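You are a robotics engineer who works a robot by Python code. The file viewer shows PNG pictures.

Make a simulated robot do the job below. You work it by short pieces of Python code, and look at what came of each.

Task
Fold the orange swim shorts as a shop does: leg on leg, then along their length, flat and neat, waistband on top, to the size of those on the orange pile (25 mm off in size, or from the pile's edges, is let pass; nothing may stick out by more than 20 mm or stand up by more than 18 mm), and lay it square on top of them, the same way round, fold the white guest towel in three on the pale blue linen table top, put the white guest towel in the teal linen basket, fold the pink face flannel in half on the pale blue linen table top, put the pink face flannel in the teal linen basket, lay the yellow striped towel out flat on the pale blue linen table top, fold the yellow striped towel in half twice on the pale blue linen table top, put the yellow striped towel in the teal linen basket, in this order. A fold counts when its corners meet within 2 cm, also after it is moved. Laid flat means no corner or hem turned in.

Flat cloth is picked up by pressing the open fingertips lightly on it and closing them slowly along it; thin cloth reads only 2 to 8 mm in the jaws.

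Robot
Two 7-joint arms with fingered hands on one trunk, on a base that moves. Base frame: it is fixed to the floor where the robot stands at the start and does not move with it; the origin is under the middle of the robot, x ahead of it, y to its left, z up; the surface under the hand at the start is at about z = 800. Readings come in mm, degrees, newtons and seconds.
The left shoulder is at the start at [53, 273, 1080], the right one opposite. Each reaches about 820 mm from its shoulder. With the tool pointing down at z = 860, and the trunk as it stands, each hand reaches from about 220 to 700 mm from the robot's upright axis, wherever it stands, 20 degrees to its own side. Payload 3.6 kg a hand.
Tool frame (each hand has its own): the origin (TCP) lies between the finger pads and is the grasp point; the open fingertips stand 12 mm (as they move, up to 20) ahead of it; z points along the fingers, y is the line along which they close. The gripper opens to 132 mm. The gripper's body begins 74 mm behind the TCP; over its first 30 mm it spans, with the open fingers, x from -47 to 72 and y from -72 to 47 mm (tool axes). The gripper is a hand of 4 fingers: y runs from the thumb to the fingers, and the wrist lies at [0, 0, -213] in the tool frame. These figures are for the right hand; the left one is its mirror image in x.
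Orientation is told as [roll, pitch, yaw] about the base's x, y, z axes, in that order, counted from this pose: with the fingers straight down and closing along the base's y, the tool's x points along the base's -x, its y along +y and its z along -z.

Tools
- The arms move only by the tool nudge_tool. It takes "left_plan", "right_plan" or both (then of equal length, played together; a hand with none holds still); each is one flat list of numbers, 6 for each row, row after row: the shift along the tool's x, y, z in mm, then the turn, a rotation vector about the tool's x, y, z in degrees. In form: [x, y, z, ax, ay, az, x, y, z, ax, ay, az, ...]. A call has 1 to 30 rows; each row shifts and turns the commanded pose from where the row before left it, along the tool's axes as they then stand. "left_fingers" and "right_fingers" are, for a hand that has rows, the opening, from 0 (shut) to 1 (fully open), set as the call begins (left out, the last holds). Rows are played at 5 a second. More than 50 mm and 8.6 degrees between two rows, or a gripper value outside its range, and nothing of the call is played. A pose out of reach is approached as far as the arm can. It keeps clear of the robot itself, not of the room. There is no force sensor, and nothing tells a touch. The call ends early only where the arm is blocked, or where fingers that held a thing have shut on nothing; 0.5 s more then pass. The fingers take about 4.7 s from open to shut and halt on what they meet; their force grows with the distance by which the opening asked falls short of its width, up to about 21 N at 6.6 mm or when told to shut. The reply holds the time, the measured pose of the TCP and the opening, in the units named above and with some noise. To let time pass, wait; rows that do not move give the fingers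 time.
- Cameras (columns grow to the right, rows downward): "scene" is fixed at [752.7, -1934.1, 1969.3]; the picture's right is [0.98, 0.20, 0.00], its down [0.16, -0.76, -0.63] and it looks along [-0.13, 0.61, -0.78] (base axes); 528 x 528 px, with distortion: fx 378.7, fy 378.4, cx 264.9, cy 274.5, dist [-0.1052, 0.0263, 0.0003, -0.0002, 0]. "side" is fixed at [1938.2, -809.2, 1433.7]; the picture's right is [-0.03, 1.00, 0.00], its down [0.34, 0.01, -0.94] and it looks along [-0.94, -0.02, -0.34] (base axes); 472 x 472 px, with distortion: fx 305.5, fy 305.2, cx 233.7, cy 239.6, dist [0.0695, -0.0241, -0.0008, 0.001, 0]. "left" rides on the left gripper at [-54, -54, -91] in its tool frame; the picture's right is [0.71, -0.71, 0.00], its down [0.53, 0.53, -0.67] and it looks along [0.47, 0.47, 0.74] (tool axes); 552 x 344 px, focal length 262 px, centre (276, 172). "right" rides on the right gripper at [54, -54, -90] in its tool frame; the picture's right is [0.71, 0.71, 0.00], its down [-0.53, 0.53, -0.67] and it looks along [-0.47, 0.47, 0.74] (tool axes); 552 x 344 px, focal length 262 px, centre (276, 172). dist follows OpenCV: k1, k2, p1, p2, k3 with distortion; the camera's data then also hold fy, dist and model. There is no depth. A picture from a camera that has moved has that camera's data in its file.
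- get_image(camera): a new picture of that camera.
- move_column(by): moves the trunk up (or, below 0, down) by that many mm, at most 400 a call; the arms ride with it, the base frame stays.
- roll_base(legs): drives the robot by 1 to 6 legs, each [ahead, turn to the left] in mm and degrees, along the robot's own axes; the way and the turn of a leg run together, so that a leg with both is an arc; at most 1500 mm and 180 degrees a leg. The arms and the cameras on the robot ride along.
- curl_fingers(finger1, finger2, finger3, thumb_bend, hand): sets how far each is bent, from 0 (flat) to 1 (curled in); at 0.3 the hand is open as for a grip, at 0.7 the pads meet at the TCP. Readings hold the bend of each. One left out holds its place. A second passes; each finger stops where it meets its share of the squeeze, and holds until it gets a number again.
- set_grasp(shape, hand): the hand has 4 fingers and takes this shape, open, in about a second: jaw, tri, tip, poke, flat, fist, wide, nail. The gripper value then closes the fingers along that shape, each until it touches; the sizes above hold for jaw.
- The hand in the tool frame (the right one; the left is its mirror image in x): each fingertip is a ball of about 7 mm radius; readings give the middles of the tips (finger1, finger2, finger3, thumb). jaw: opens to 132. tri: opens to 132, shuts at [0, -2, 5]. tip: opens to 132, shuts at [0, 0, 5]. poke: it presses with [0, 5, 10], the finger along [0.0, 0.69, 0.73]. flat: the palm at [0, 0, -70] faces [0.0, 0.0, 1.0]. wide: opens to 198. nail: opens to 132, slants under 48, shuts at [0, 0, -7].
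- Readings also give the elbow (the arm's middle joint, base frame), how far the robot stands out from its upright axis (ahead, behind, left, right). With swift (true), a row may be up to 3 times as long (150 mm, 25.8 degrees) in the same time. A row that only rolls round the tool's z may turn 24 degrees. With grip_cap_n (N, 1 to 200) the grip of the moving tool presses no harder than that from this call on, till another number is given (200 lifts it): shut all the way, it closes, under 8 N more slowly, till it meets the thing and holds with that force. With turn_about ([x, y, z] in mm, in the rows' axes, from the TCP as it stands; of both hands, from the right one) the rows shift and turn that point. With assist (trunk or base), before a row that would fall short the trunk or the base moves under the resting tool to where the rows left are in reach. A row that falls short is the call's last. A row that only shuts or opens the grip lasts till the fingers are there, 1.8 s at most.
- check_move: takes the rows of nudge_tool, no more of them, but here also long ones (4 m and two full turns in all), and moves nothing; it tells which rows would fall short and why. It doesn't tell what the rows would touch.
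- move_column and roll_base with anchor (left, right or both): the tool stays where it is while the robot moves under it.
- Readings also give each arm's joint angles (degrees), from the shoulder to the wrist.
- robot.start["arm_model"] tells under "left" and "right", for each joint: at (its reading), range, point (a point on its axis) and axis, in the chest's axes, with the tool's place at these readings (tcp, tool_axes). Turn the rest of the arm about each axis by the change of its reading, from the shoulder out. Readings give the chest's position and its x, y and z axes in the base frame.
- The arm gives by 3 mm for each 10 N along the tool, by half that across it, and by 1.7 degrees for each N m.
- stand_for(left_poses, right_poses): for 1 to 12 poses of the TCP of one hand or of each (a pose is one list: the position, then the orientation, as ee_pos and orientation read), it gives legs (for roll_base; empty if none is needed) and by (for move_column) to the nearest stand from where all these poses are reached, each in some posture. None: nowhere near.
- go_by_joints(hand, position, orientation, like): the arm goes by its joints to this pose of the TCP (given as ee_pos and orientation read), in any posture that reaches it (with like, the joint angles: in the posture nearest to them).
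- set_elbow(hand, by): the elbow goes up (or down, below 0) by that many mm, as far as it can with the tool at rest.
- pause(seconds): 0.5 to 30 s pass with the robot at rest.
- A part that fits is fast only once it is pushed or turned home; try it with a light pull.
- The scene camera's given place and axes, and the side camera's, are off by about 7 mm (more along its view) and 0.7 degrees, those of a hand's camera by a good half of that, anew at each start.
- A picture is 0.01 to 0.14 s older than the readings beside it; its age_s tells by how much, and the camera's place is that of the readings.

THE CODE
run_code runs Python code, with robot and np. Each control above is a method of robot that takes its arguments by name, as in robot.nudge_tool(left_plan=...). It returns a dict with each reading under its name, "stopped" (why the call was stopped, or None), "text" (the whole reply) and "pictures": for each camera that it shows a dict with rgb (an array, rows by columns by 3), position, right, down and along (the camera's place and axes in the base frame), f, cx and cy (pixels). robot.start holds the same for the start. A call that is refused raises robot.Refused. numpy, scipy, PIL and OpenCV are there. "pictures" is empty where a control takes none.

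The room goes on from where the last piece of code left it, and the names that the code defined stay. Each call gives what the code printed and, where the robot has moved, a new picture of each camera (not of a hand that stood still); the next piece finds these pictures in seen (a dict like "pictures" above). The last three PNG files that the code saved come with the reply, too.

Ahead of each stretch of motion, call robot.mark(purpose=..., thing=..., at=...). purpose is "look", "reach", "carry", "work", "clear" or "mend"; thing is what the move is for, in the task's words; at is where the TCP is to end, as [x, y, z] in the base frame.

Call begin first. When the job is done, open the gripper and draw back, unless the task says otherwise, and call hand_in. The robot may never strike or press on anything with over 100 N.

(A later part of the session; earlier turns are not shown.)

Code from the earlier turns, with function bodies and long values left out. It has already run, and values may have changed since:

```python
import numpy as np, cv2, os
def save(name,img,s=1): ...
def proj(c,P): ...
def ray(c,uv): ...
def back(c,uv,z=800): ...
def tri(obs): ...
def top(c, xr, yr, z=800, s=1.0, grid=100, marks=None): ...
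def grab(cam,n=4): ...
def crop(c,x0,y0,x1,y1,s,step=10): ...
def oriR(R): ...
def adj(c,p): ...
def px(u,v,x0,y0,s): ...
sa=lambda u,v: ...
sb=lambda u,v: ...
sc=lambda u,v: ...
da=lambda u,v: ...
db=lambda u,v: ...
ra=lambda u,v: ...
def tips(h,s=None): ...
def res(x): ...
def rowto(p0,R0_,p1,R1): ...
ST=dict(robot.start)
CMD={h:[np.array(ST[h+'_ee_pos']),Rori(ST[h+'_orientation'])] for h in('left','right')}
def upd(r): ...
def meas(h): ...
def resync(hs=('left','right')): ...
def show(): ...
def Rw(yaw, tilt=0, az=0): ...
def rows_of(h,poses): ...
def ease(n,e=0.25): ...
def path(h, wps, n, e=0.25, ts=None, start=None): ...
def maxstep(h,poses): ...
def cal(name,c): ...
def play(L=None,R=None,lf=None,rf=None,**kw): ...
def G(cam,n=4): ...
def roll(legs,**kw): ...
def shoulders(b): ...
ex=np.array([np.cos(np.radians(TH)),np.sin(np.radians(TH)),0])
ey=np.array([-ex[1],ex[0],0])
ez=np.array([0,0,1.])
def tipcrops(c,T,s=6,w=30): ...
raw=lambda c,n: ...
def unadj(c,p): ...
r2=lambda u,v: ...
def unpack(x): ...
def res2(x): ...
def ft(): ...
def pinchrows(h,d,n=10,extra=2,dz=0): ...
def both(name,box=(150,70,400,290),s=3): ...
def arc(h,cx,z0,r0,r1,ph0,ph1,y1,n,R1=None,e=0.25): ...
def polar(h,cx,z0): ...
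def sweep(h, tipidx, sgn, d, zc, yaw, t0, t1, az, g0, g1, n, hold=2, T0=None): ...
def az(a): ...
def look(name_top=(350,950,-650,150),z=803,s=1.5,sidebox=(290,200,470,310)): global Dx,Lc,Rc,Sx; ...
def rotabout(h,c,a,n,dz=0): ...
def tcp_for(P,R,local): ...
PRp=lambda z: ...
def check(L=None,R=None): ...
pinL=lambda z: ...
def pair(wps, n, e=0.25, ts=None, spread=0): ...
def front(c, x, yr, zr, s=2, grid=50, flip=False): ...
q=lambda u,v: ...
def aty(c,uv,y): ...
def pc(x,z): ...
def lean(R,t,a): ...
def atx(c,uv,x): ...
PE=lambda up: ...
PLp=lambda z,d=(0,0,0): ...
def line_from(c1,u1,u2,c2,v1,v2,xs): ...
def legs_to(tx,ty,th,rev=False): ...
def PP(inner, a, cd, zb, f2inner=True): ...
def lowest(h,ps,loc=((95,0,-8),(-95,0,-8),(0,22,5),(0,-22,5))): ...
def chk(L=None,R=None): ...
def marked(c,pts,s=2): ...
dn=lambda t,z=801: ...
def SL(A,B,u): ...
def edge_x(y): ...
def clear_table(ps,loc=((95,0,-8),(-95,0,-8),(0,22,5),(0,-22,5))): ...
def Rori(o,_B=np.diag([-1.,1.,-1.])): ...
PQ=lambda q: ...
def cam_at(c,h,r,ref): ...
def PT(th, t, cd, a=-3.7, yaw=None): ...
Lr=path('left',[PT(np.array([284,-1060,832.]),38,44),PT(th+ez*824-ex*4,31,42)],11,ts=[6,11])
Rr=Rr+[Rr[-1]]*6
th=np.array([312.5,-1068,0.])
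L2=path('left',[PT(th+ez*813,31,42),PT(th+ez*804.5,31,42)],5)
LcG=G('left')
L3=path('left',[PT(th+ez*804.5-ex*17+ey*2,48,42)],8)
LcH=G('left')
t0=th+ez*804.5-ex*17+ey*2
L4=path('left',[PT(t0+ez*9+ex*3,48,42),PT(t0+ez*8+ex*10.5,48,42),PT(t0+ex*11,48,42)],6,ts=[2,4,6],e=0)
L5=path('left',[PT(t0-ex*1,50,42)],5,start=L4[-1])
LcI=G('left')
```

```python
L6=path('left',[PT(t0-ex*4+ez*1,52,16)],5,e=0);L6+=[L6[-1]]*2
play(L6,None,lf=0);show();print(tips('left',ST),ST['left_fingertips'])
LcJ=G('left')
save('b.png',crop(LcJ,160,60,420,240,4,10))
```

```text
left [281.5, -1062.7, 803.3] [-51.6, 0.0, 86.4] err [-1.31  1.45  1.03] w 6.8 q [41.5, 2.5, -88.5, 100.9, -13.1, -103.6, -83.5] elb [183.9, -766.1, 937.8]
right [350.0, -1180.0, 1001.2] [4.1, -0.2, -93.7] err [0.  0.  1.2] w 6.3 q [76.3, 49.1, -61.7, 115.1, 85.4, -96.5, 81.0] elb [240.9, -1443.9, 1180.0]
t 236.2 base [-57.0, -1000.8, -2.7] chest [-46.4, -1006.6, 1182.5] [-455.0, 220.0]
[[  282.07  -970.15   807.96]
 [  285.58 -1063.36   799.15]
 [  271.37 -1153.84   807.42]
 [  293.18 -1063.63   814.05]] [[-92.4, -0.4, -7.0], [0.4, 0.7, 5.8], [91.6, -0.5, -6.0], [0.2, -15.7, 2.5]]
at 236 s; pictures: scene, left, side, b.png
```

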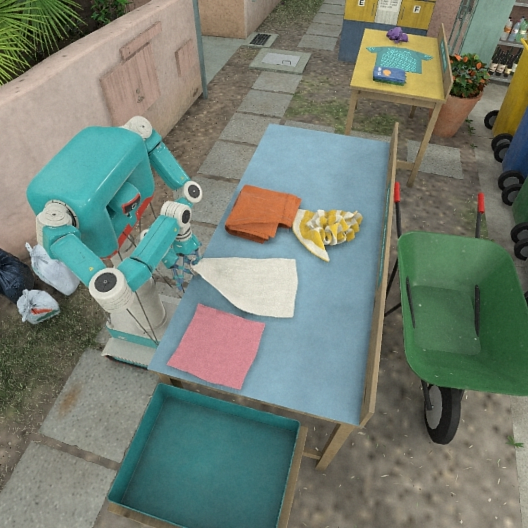

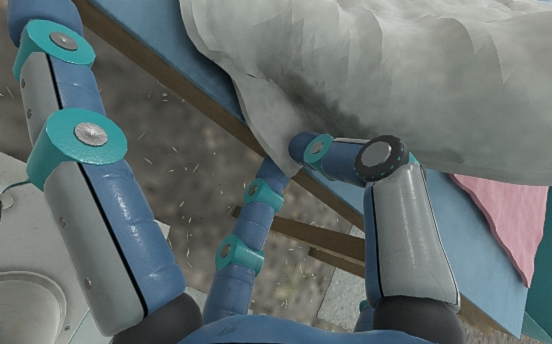

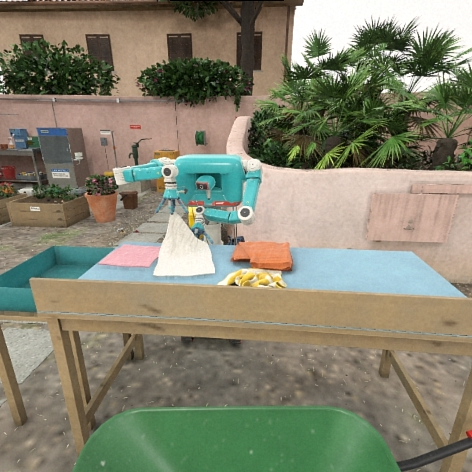

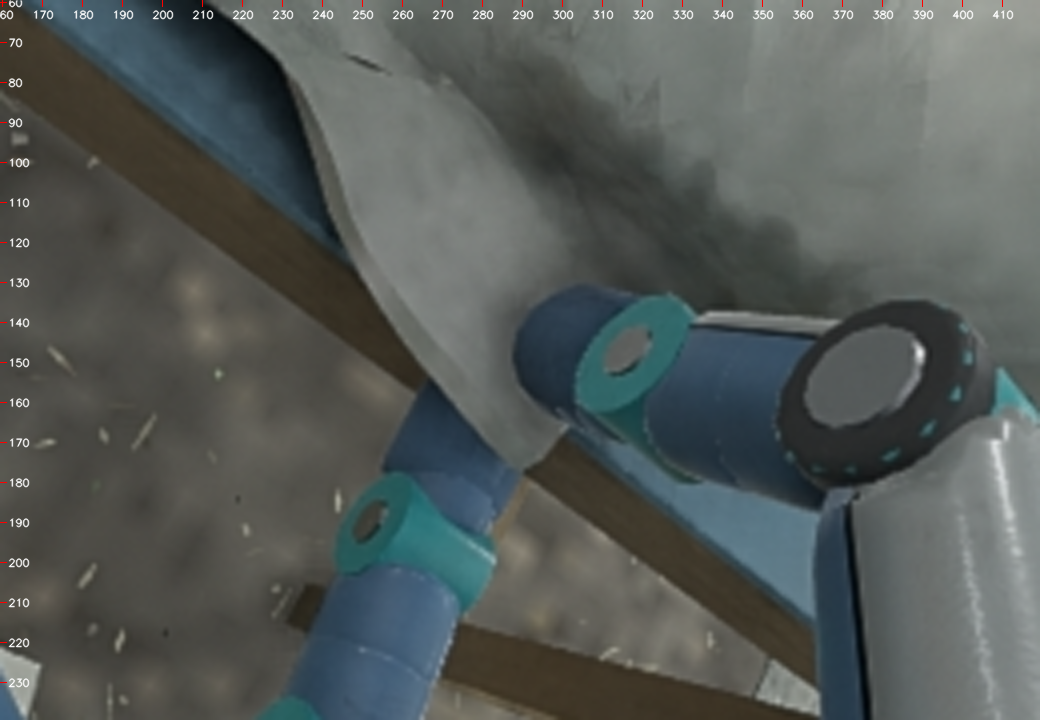

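```python
robot.mark(purpose='work',thing='white guest towel',at=[362,-935,1000])
pl=CMD['left'][0].copy();RL1=Rw(86.5,8,-3.5)
Lr=path('left',[(pl+np.array([-5,2,22]),CMD['left'][1]),(np.array([315,-1000,910.]),Rw(86.5,28,-10)),(np.array([362,-936,1000.]),RL1)],18,ts=[3,10,18])
pr=CMD['right'][0]
print([round(float(np.linalg.norm(p-pr))) for p,_ in Lr])
if check(Lr):
    play(Lr,None);show();print(ST['left_fingertips'])
    Lc=G('left');Rc=G('right');Sx=G('scene');Dx=G('side')
    save('a.png',np.vstack([crop(Lc,0,0,552,344,2,20),crop(Rc,0,0,552,344,2,20)]))
    save('b.png',top(Sx,(250,900),(-1300,-800),z=801,s=1.6,grid=50));save('c.png',crop(Dx,130,180,260,290,8))
```

```text
[237, 234, 229, 222, 215, 209, 205, 203, 203, 204, 207, 211, 216, 222, 230, 236, 241, 244]
left n 18 max step 21.9 4.0
every row is in reach
left [362.3, -935.5, 1000.8] [-8.1, 0.3, 86.4] err [0.3 0.5 0.8] w 6.3 q [68.4, 31.6, -49.9, 112.1, 71.3, -110.0, -97.1] elb [296.1, -655.0, 1109.9]
right [350.1, -1180.0, 1000.6] [4.1, -0.2, -93.7] err [0.1 0.  0.6] w 6.3 q [76.3, 49.1, -61.7, 115.2, 85.4, -96.5, 81.1] elb [240.9, -1443.9, 1180.0]
t 240.3 base [-57.0, -1000.8, -2.7] chest [-45.8, -1006.8, 1181.9] [-455.0, 220.0]
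[[-76.7, 0.0, 4.4], [-0.8, -5.5, 4.6], [75.2, -0.2, 3.2], [-0.2, -13.9, 2.9]]
at 241 s; pictures: scene, left, side, a.png, b.png, c.png
```

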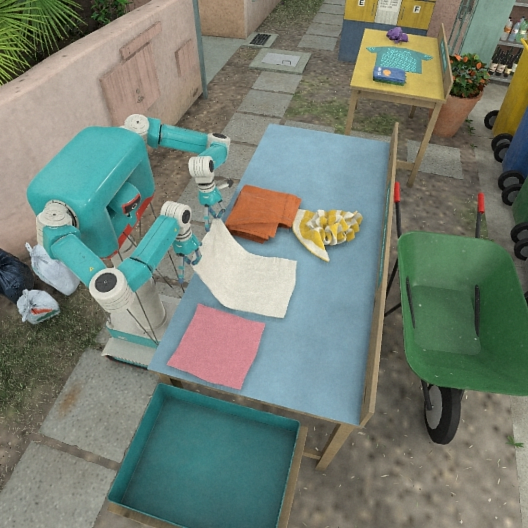

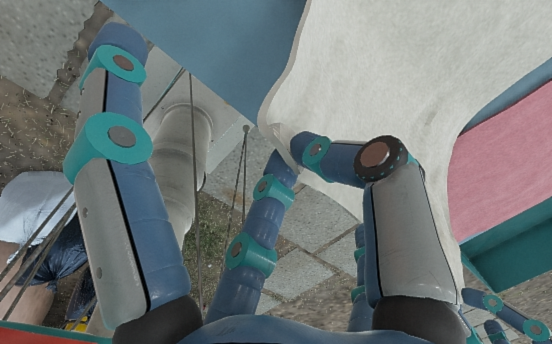

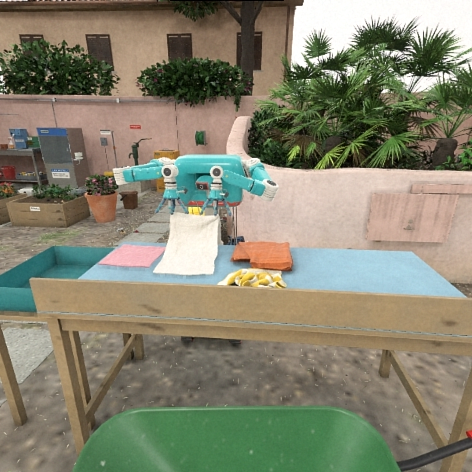

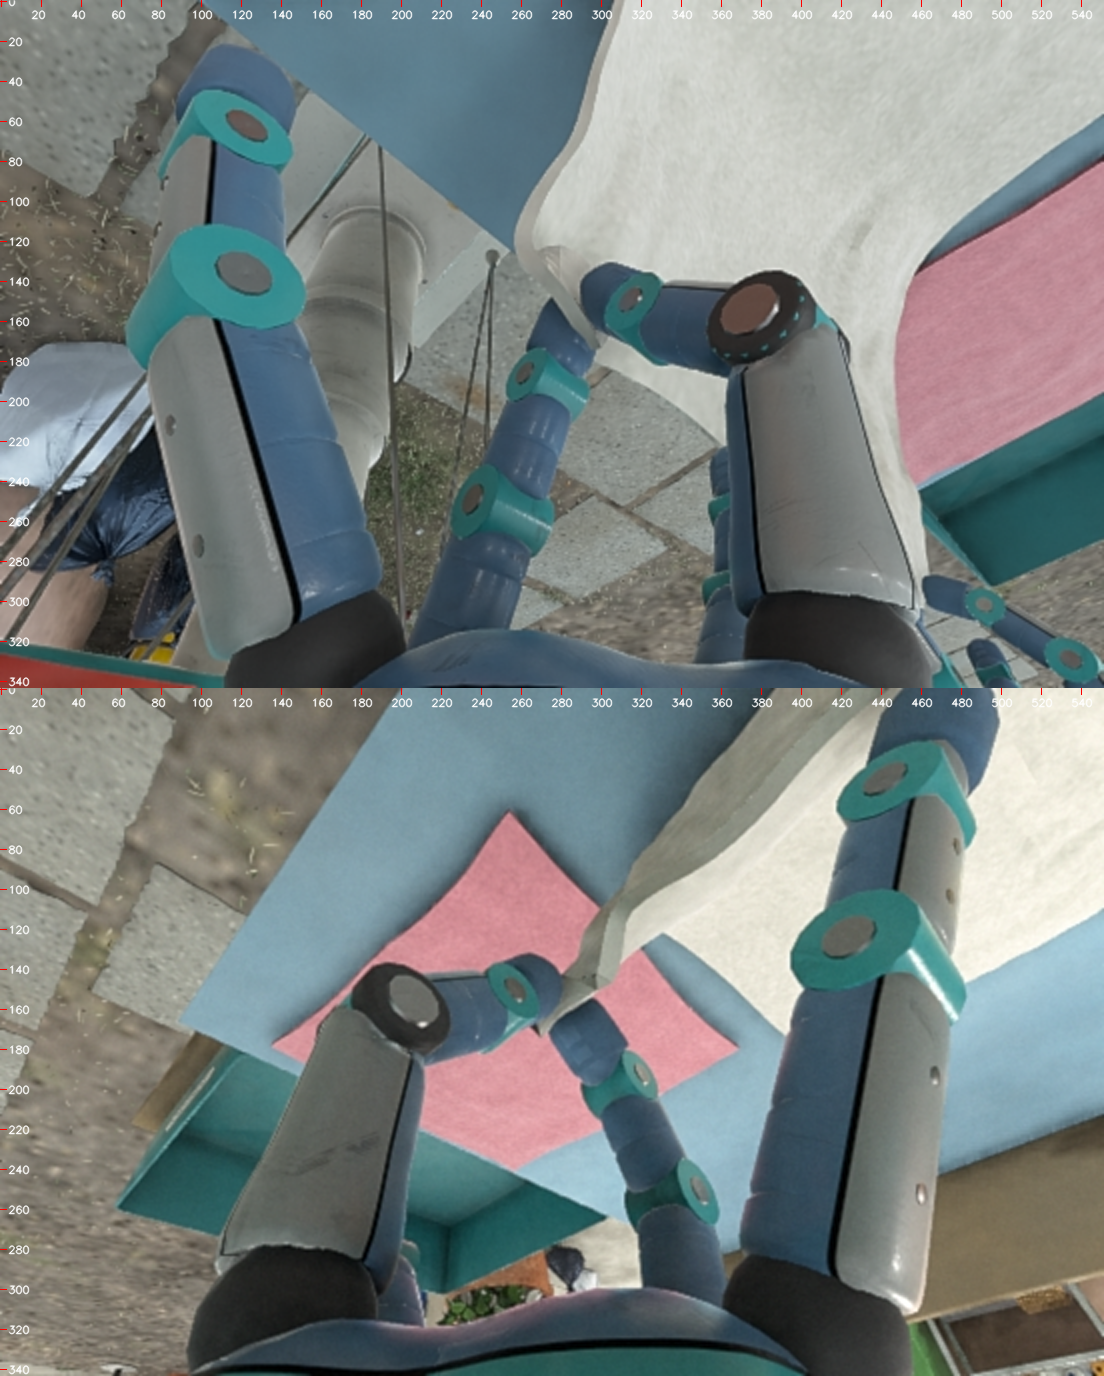

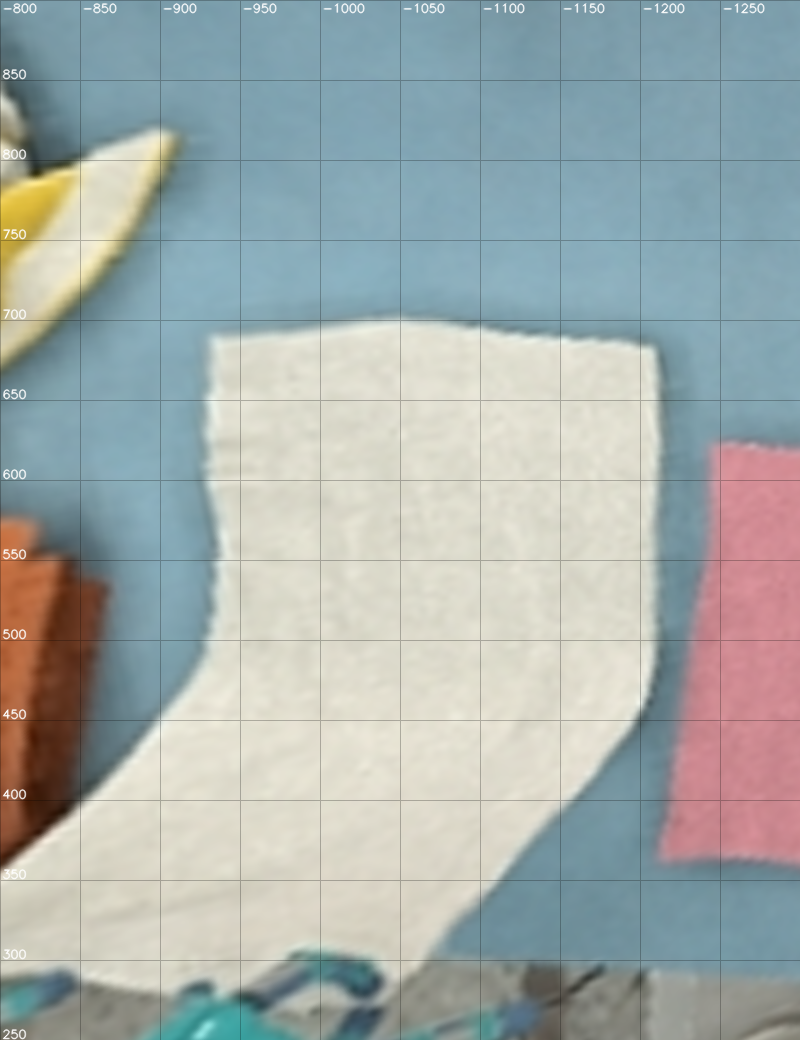

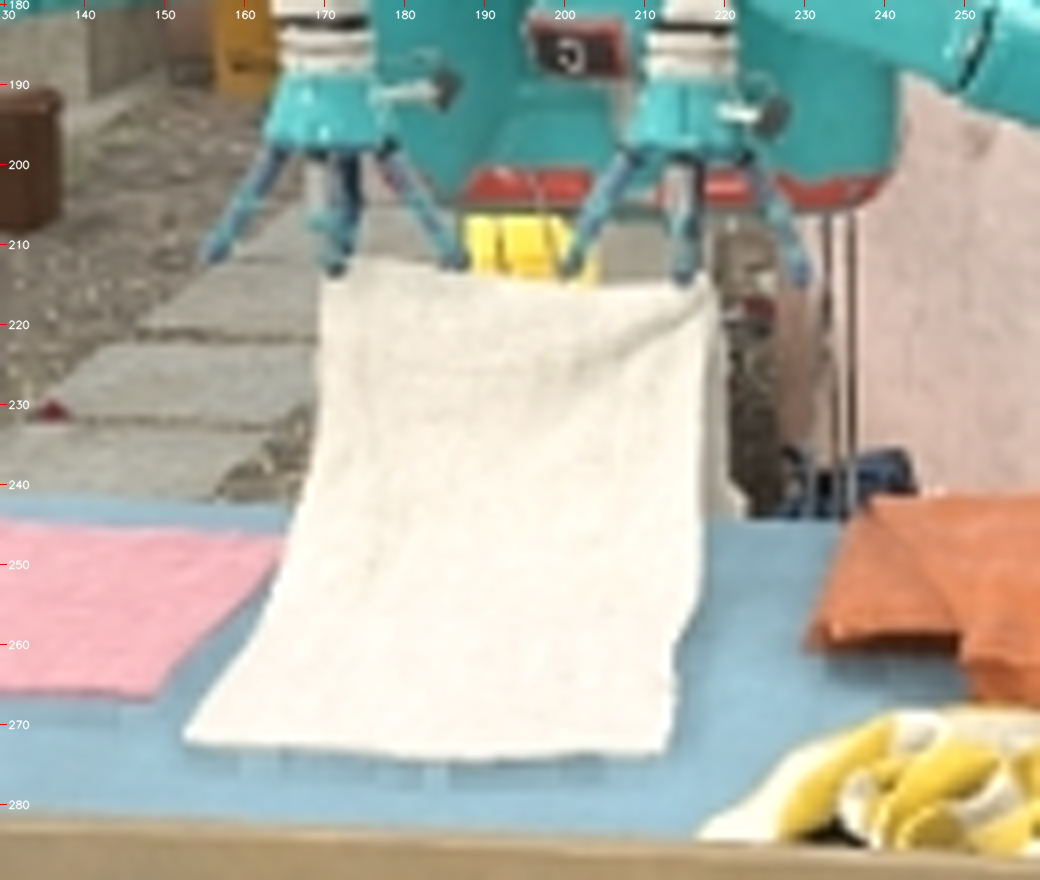

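```python
locL=[0,-9.5,3.7];locR=[0,0.5,3.6]
def PL_(P,R):return (tcp_for(P,R,locL),R)
def PR_(P,R):return (tcp_for(P,R,locR),R)
TW=-1.3;wx=az(TW);wy=az(TW+90)
RLe=lean(Rw(90+46),20,226);RRe=lean(Rw(TW-90),20,180+TW)
fL=np.array([380,-935,0.]);fR=np.array([374,-1184,0.])
prof=[(-24,950),(5,942),(62,926),(108,880),(128,835),(132,814.5)]
us=[0.1,0.25,0.5,0.8,0.97,1]
wl=[PL_(fL+wx*d+ez*z,SL(CMD['left'][1],RLe,u)) for (d,z),u in zip(prof,us)]
wr=[PR_(fR+wx*d+ez*z,SL(CMD['right'][1],RRe,u)) for (d,z),u in zip(prof,us)]
ts=[5,7.5,11.5,16,20,23]
Lr=path('left',wl,24,ts=ts,e=0.15);Rr=path('right',wr,24,ts=ts,e=0.15)
print([round(float(np.linalg.norm(a[0]+a[1]@locL-b[0]-b[1]@locR))) for a,b in zip(Lr,Rr)])
print([(Lr[-1][0]+Lr[-1][1]@np.array(l)).round(0).tolist() for l in((95,0,-8),(-95,0,-8),(0,-18,4))])
robot.mark(purpose='work',thing='white guest towel',at=list(Rr[-1][0]))
if check(Lr,Rr):
    play(Lr,Rr);show()
    Lc=G('left');Rc=G('right');Sx=G('scene');Dx=G('side')
    save('a.png',np.vstack([crop(Lc,0,0,552,344,2,20),crop(Rc,0,0,552,344,2,20)]))
    save('b.png',top(Sx,(300,750),(-1300,-800),z=803,s=2,grid=50));save('c.png',crop(Dx,130,200,260,290,8))
```

```text
[245, 246, 247, 248, 249, 249, 249, 249, 249, 249, 249, 249, 249, 249, 249, 249, 249, 249, 249, 249, 249, 249, 249, 249]
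[[577.0, -1008.0, 829.0], [440.0, -876.0, 829.0], [517.0, -932.0, 811.0]]
left n 24 max step 16.4 3.9
right n 24 max step 16.3 1.7
right hand would fall short: row 19, 20, 21, 22, 24 (row 19: the arm is stretched; short by 10.0 mm and 1.0 degrees; the last pose is in reach with the trunk moved by -150.0 mm; with assist the robot looks for a place from which the rows are in reach)
at 241 s; pictures: scene, side
```

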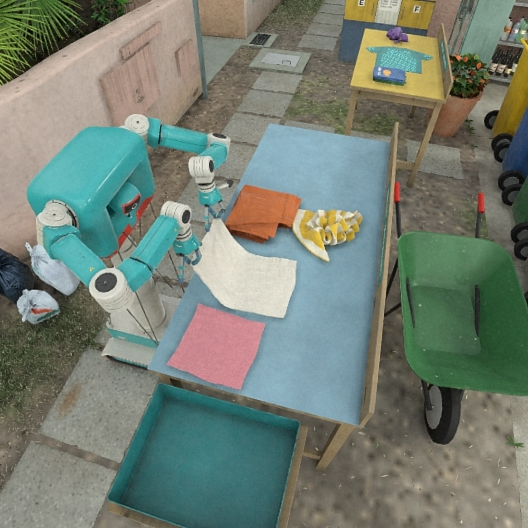

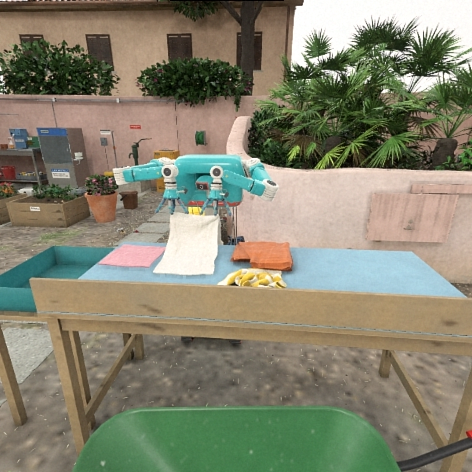

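```python
for tr_ in(12,10,7):
    RRe=lean(Rw(TW-90),tr_,180+TW)
    wr=[PR_(fR+wx*d+ez*z,SL(CMD['right'][1],RRe,u)) for (d,z),u in zip(prof,us)]
    Rr=path('right',wr,24,ts=ts,e=0.15)
    ok=check(Lr,Rr)
    if ok:break
print(tr_)
if ok:
    play(Lr,Rr);show()
    Lc=G('left');Rc=G('right');Sx=G('scene');Dx=G('side')
    save('a.png',np.vstack([crop(Lc,0,0,552,344,2,20),crop(Rc,0,0,552,344,2,20)]))
    save('b.png',top(Sx,(300,750),(-1300,-800),z=803,s=2,grid=50));save('c.png',crop(Dx,130,200,260,290,8))
```

```text
left n 24 max step 16.4 3.9
right n 24 max step 16.2 1.1
every row is in reach
12
left [509.6, -942.7, 821.7] [20.2, -0.2, 135.8] err [2.96 0.81 0.47] w 6.2 q [74.4, 5.6, -54.0, 13.9, 83.7, -84.1, -114.6] elb [291.0, -800.0, 1101.0]
right [506.7, -1186.9, 820.9] [-12.2, -0.1, -91.1] err [0.47 0.1  2.77] w 5.6 q [77.2, 6.1, -68.2, 10.9, 82.9, -86.7, 16.2] elb [272.0, -1226.9, 1109.1]
t 246.3 base [-57.0, -1000.8, -2.7] chest [-45.7, -1006.8, 1182.7] [-455.0, 220.0]
at 246 s; pictures: scene, right, left, side, a.png, b.png, c.png
```

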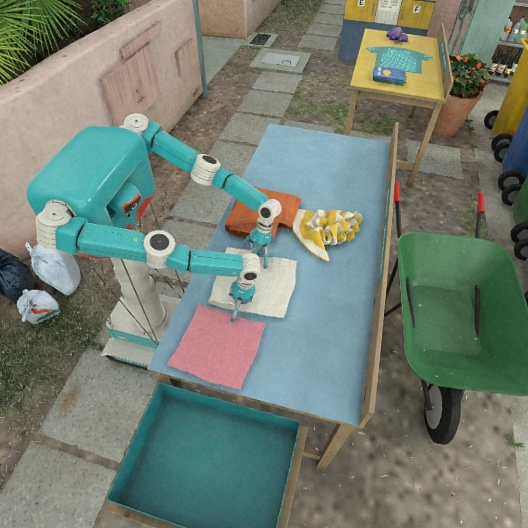

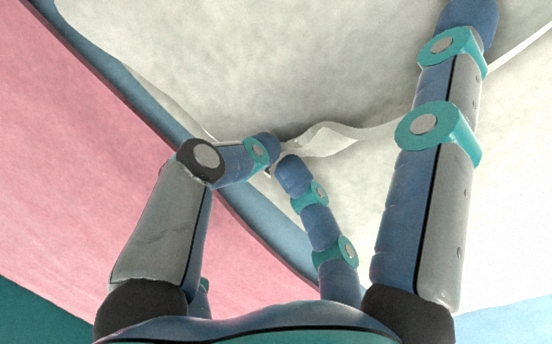

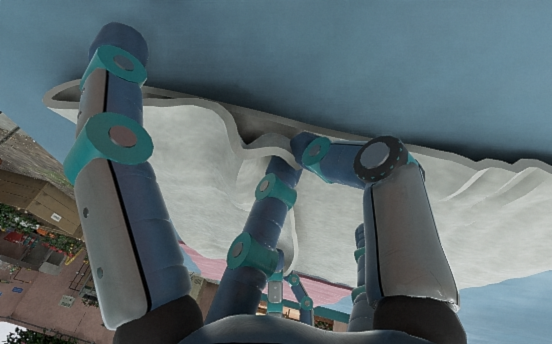

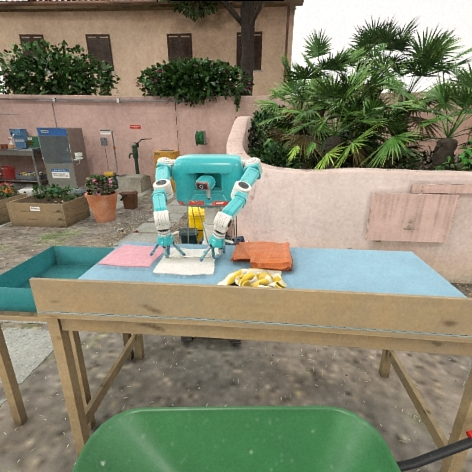

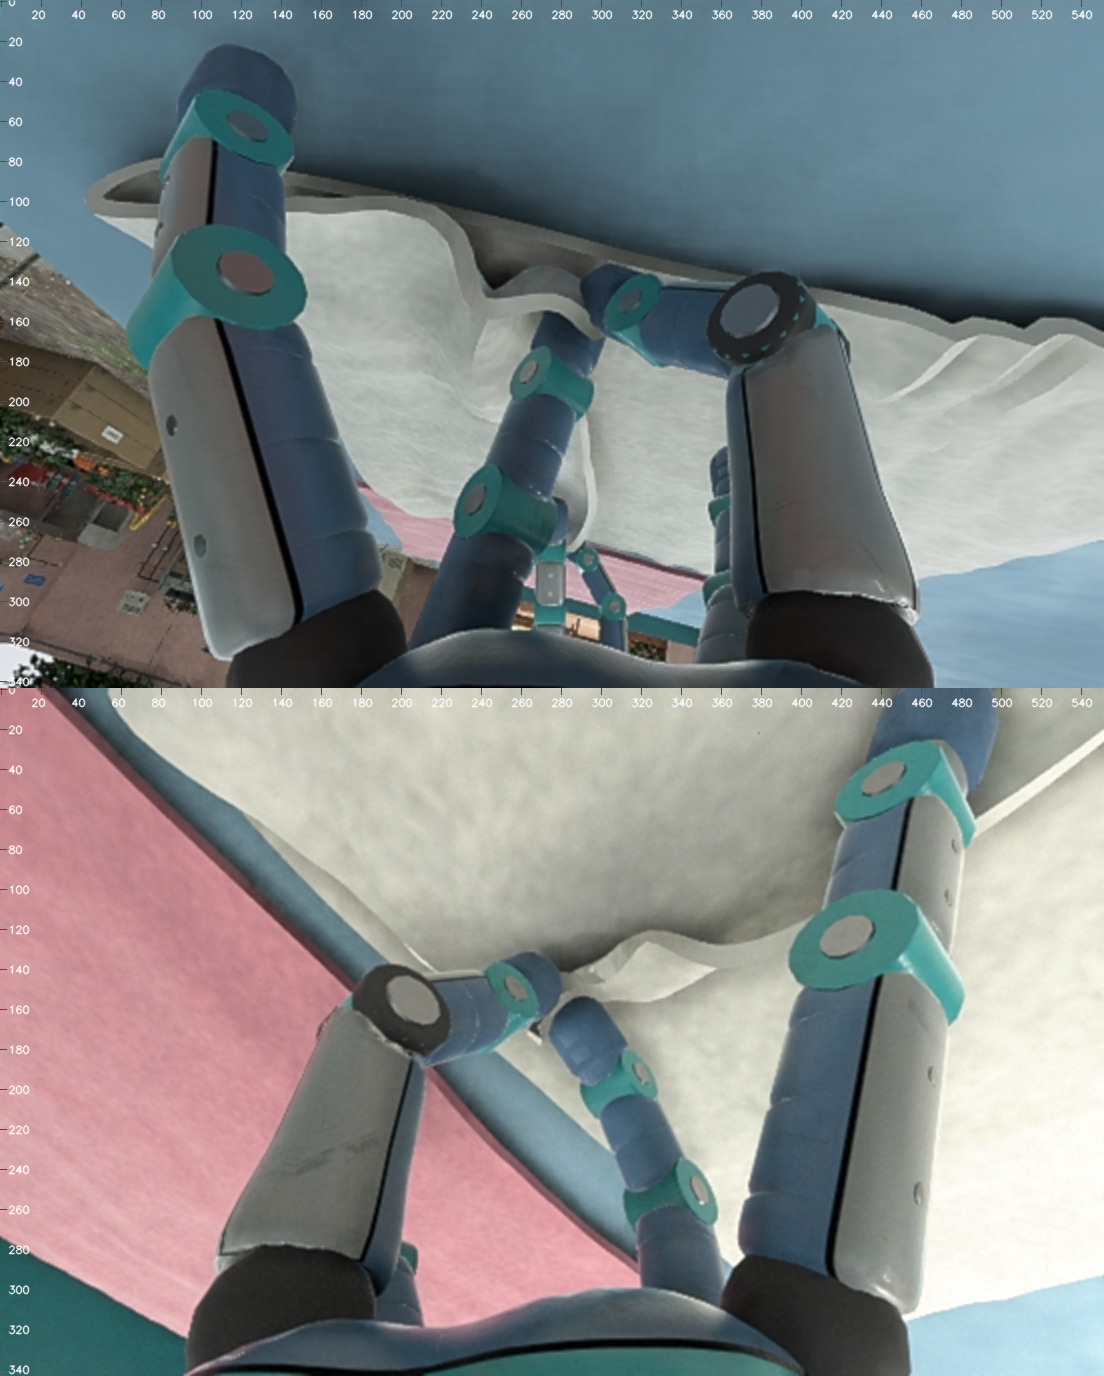

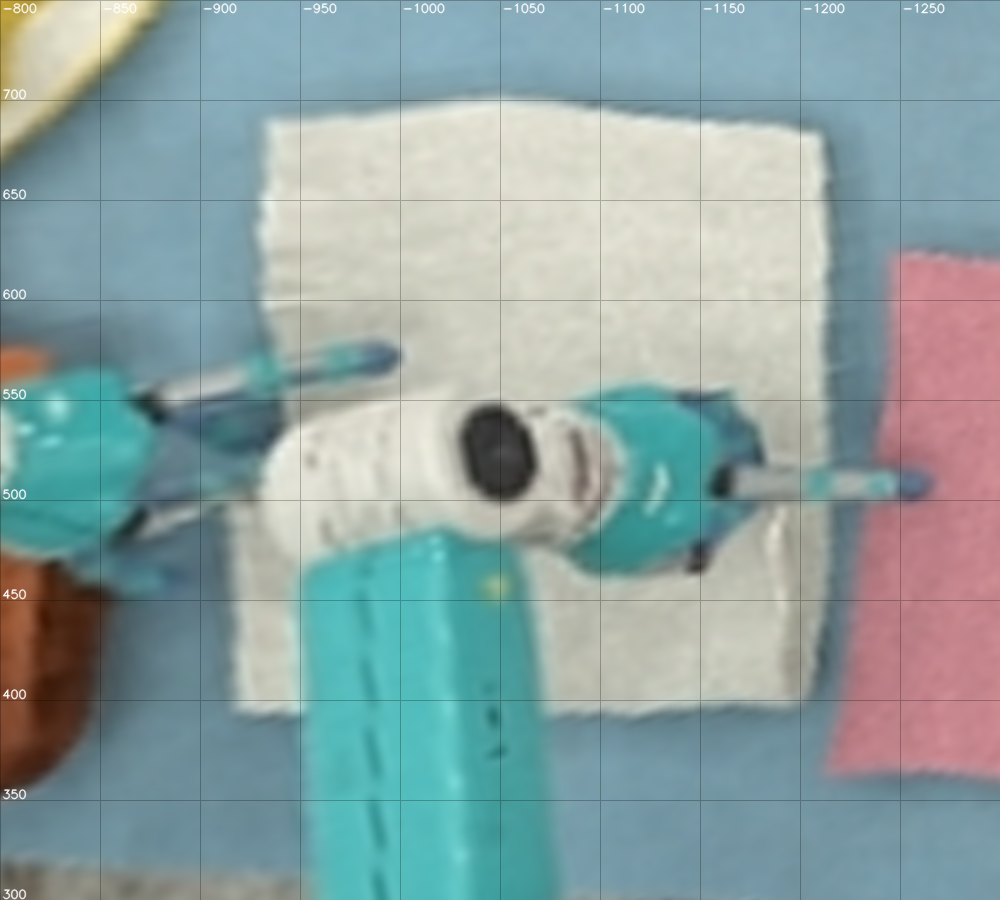

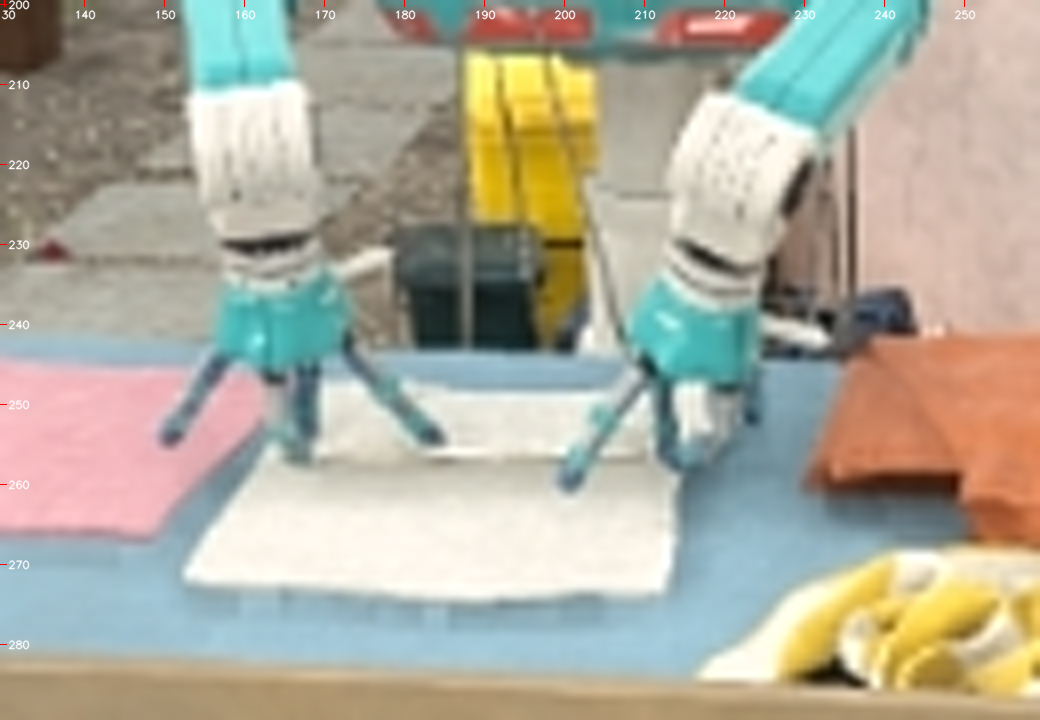

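```python
def sideview(c,y,xr,zr,s=4,grid=10):
    xs=np.arange(xr[0],xr[1],1/s);zs=np.arange(zr[1],zr[0],-1/s);Z,X=np.meshgrid(zs,xs,indexing='ij')
    uv=proj(c,np.stack([X,np.full_like(Z,y),Z],-1)).astype(np.float32);im=cv2.remap(c['rgb'],uv[...,0],uv[...,1],cv2.INTER_CUBIC);ov=im.copy()
    for x in range(-(-xr[0]//grid)*grid,xr[1],grid):
        cv2.line(ov,(int((x-xr[0])*s),0),(int((x-xr[0])*s),9999),(0,0,0),1)
        if x%(2*grid)==0:cv2.putText(im,str(x),(int((x-xr[0])*s)+2,12),0,.4,(255,255,0),1,cv2.LINE_AA)
    for z in range(-(-zr[0]//grid)*grid,zr[1],grid):cv2.line(ov,(0,int((zr[1]-z)*s)),(9999,int((zr[1]-z)*s)),(0,0,0),1);cv2.putText(im,str(z),(2,int((zr[1]-z)*s)-2),0,.4,(255,255,0),1,cv2.LINE_AA)
    return cv2.addWeighted(im,.85,ov,.15,0)
print(back(Lc,[(143,83),(250,106),(400,142),(540,160)],797))
save('a.png',np.vstack([sideview(Lc,y,(360,660),(780,850)) for y in(-920,-930)]))
save('b.png',top(Rc,(380,600),(-1260,-1080),z=806,s=5,grid=10))
save('c.png',crop(Rc,220,100,380,200,7))
```

```text
[[ 434.72 -925.35  797.  ]
 [ 489.76 -928.97  797.  ]
 [ 560.72 -935.94  797.  ]
 [ 615.28 -932.57  797.  ]]
at 246 s; pictures: a.png, b.png, c.png
```

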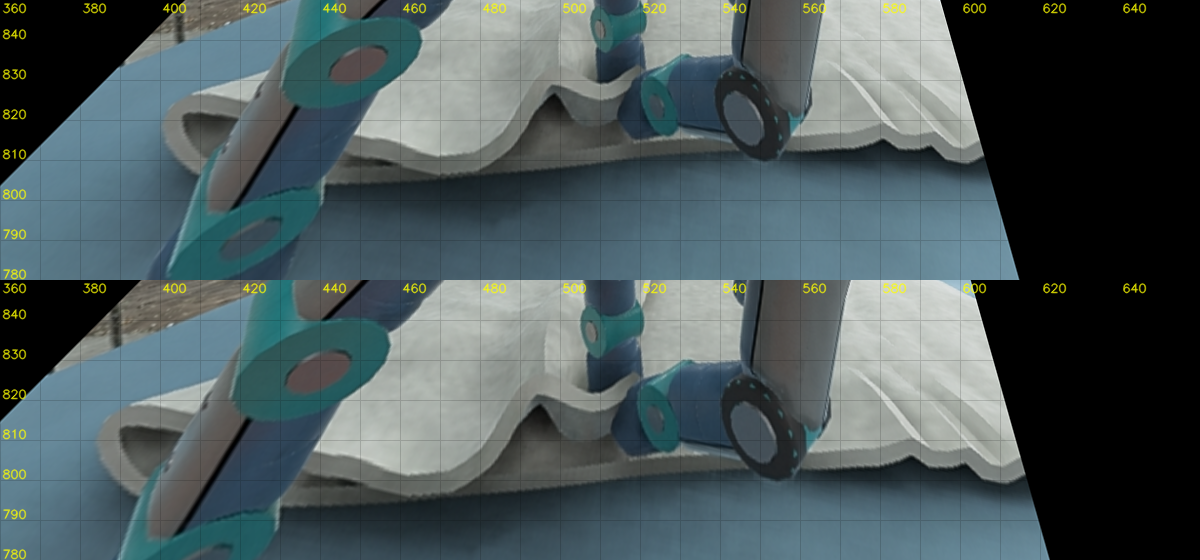

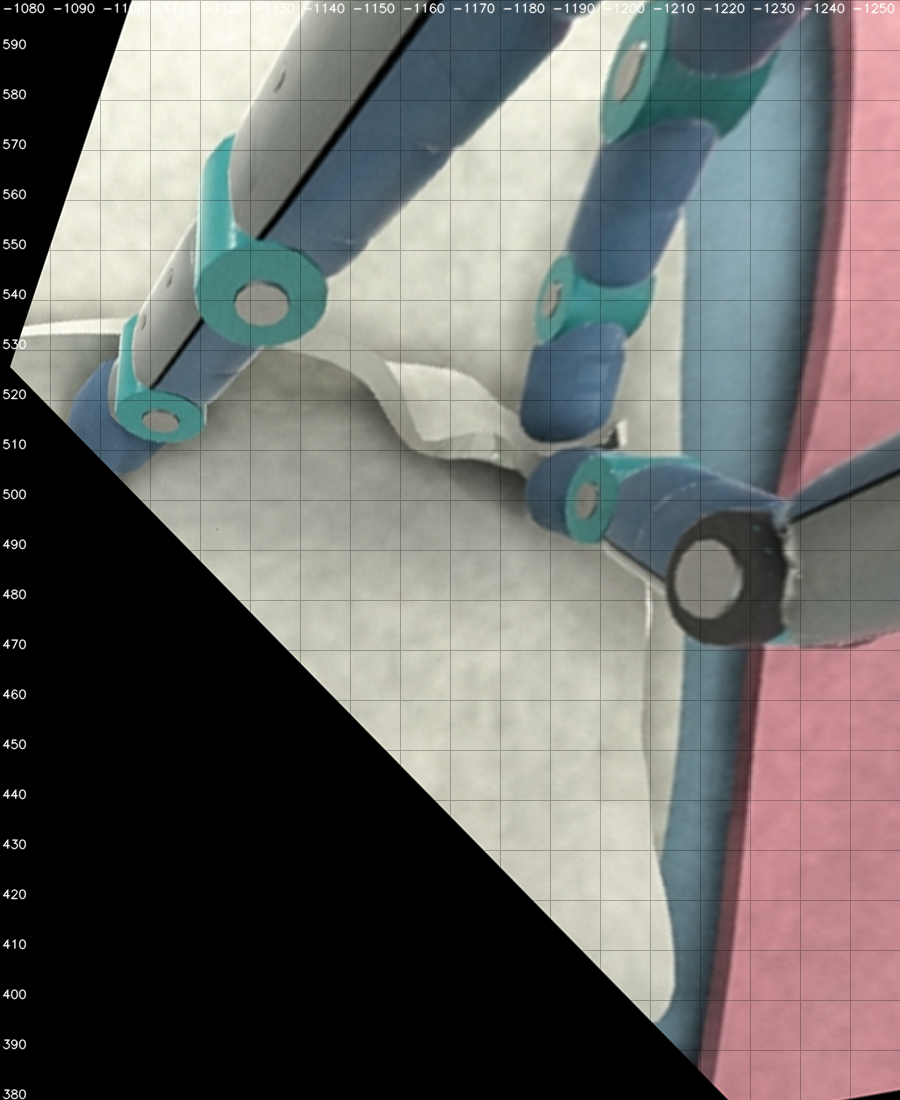

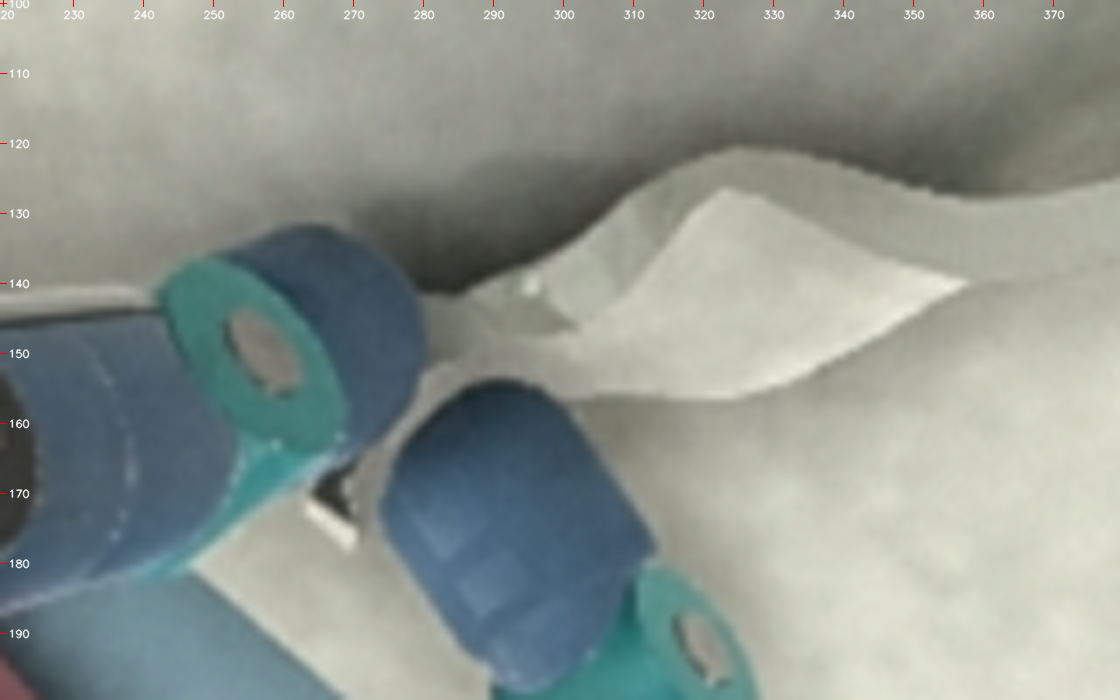

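```python
pl,Rl=CMD['left'];pr,Rr_=CMD['right']
play(path('left',[(pl+wx*6,Rl)],3,e=0),path('right',[(pr+wx*2-ez*2,Rr_)],3,e=0))
robot.mark(purpose='clear',thing='white guest towel',at=list(pr+wx*30+ez*45))
pl,Rl=CMD['left'];pr,Rr_=CMD['right']
play(pinchrows('left',[0,0,0],n=3,extra=1),pinchrows('right',-Rr_[:,1]*6,n=3,extra=1),lf=22/132,rf=18/132,grip_cap_n=200)
Lc0=G('left');Rc0=G('right')
pr=CMD['right'][0]
Lr=path('left',[(np.array([pl[0]+14,pl[1]+1,821]),lean(Rw(136),8,226)),(np.array([pl[0]+32,pl[1]+1,822]),lean(Rw(136),4,226)),(np.array([pl[0]+24,pl[1]-2,868]),Rw(128))],12,ts=[3,6,11])
Rr=path('right',[(np.array([pr[0]+16,pr[1],819]),lean(Rw(TW-90),4,180)),(np.array([pr[0]+40,pr[1]-1,820]),Rw(TW-90)),(np.array([pr[0]+28,pr[1]-2,868]),Rw(TW-90))],12,ts=[3,6,11])
if check(Lr,Rr):
    play(Lr,Rr);show()
    Lc=G('left');Rc=G('right');Sx=G('scene');Dx=G('side')
    save('a.png',np.vstack([crop(Lc,0,0,552,344,2,20),crop(Rc,0,0,552,344,2,20)]))
    save('b.png',np.hstack([top(Lc,(370,640),(-1060,-880),z=805,s=3,grid=10),top(Rc,(370,640),(-1260,-1080),z=805,s=3,grid=10)]))
    save('c.png',np.vstack([crop(Lc0,100,60,460,220,3,20),crop(Rc0,100,60,460,220,3,20)]))
```

```text
left n 12 max step 12.8 4.3
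right n 12 max step 13.5 2.8
every row is in reach
left [530.6, -944.6, 868.9] [0.1, 0.1, 128.2] err [-6.04  1.04  0.9 ] w 21.2 q [76.1, 15.6, -65.7, 45.4, 74.8, -83.9, -96.5] elb [303.9, -753.2, 1117.0]
right [528.7, -1191.7, 874.5] [0.4, 0.0, -91.6] err [-1.66 -2.79  6.5 ] w 18.1 q [73.8, 25.2, -65.2, 52.1, 75.4, -84.8, 38.1] elb [274.0, -1332.0, 1120.1]
t 254.2 base [-57.0, -1000.8, -2.7] chest [-45.2, -1006.7, 1182.5] [-456.0, 220.0]
at 254 s; pictures: scene, right, left, side, a.png, b.png, c.png
```

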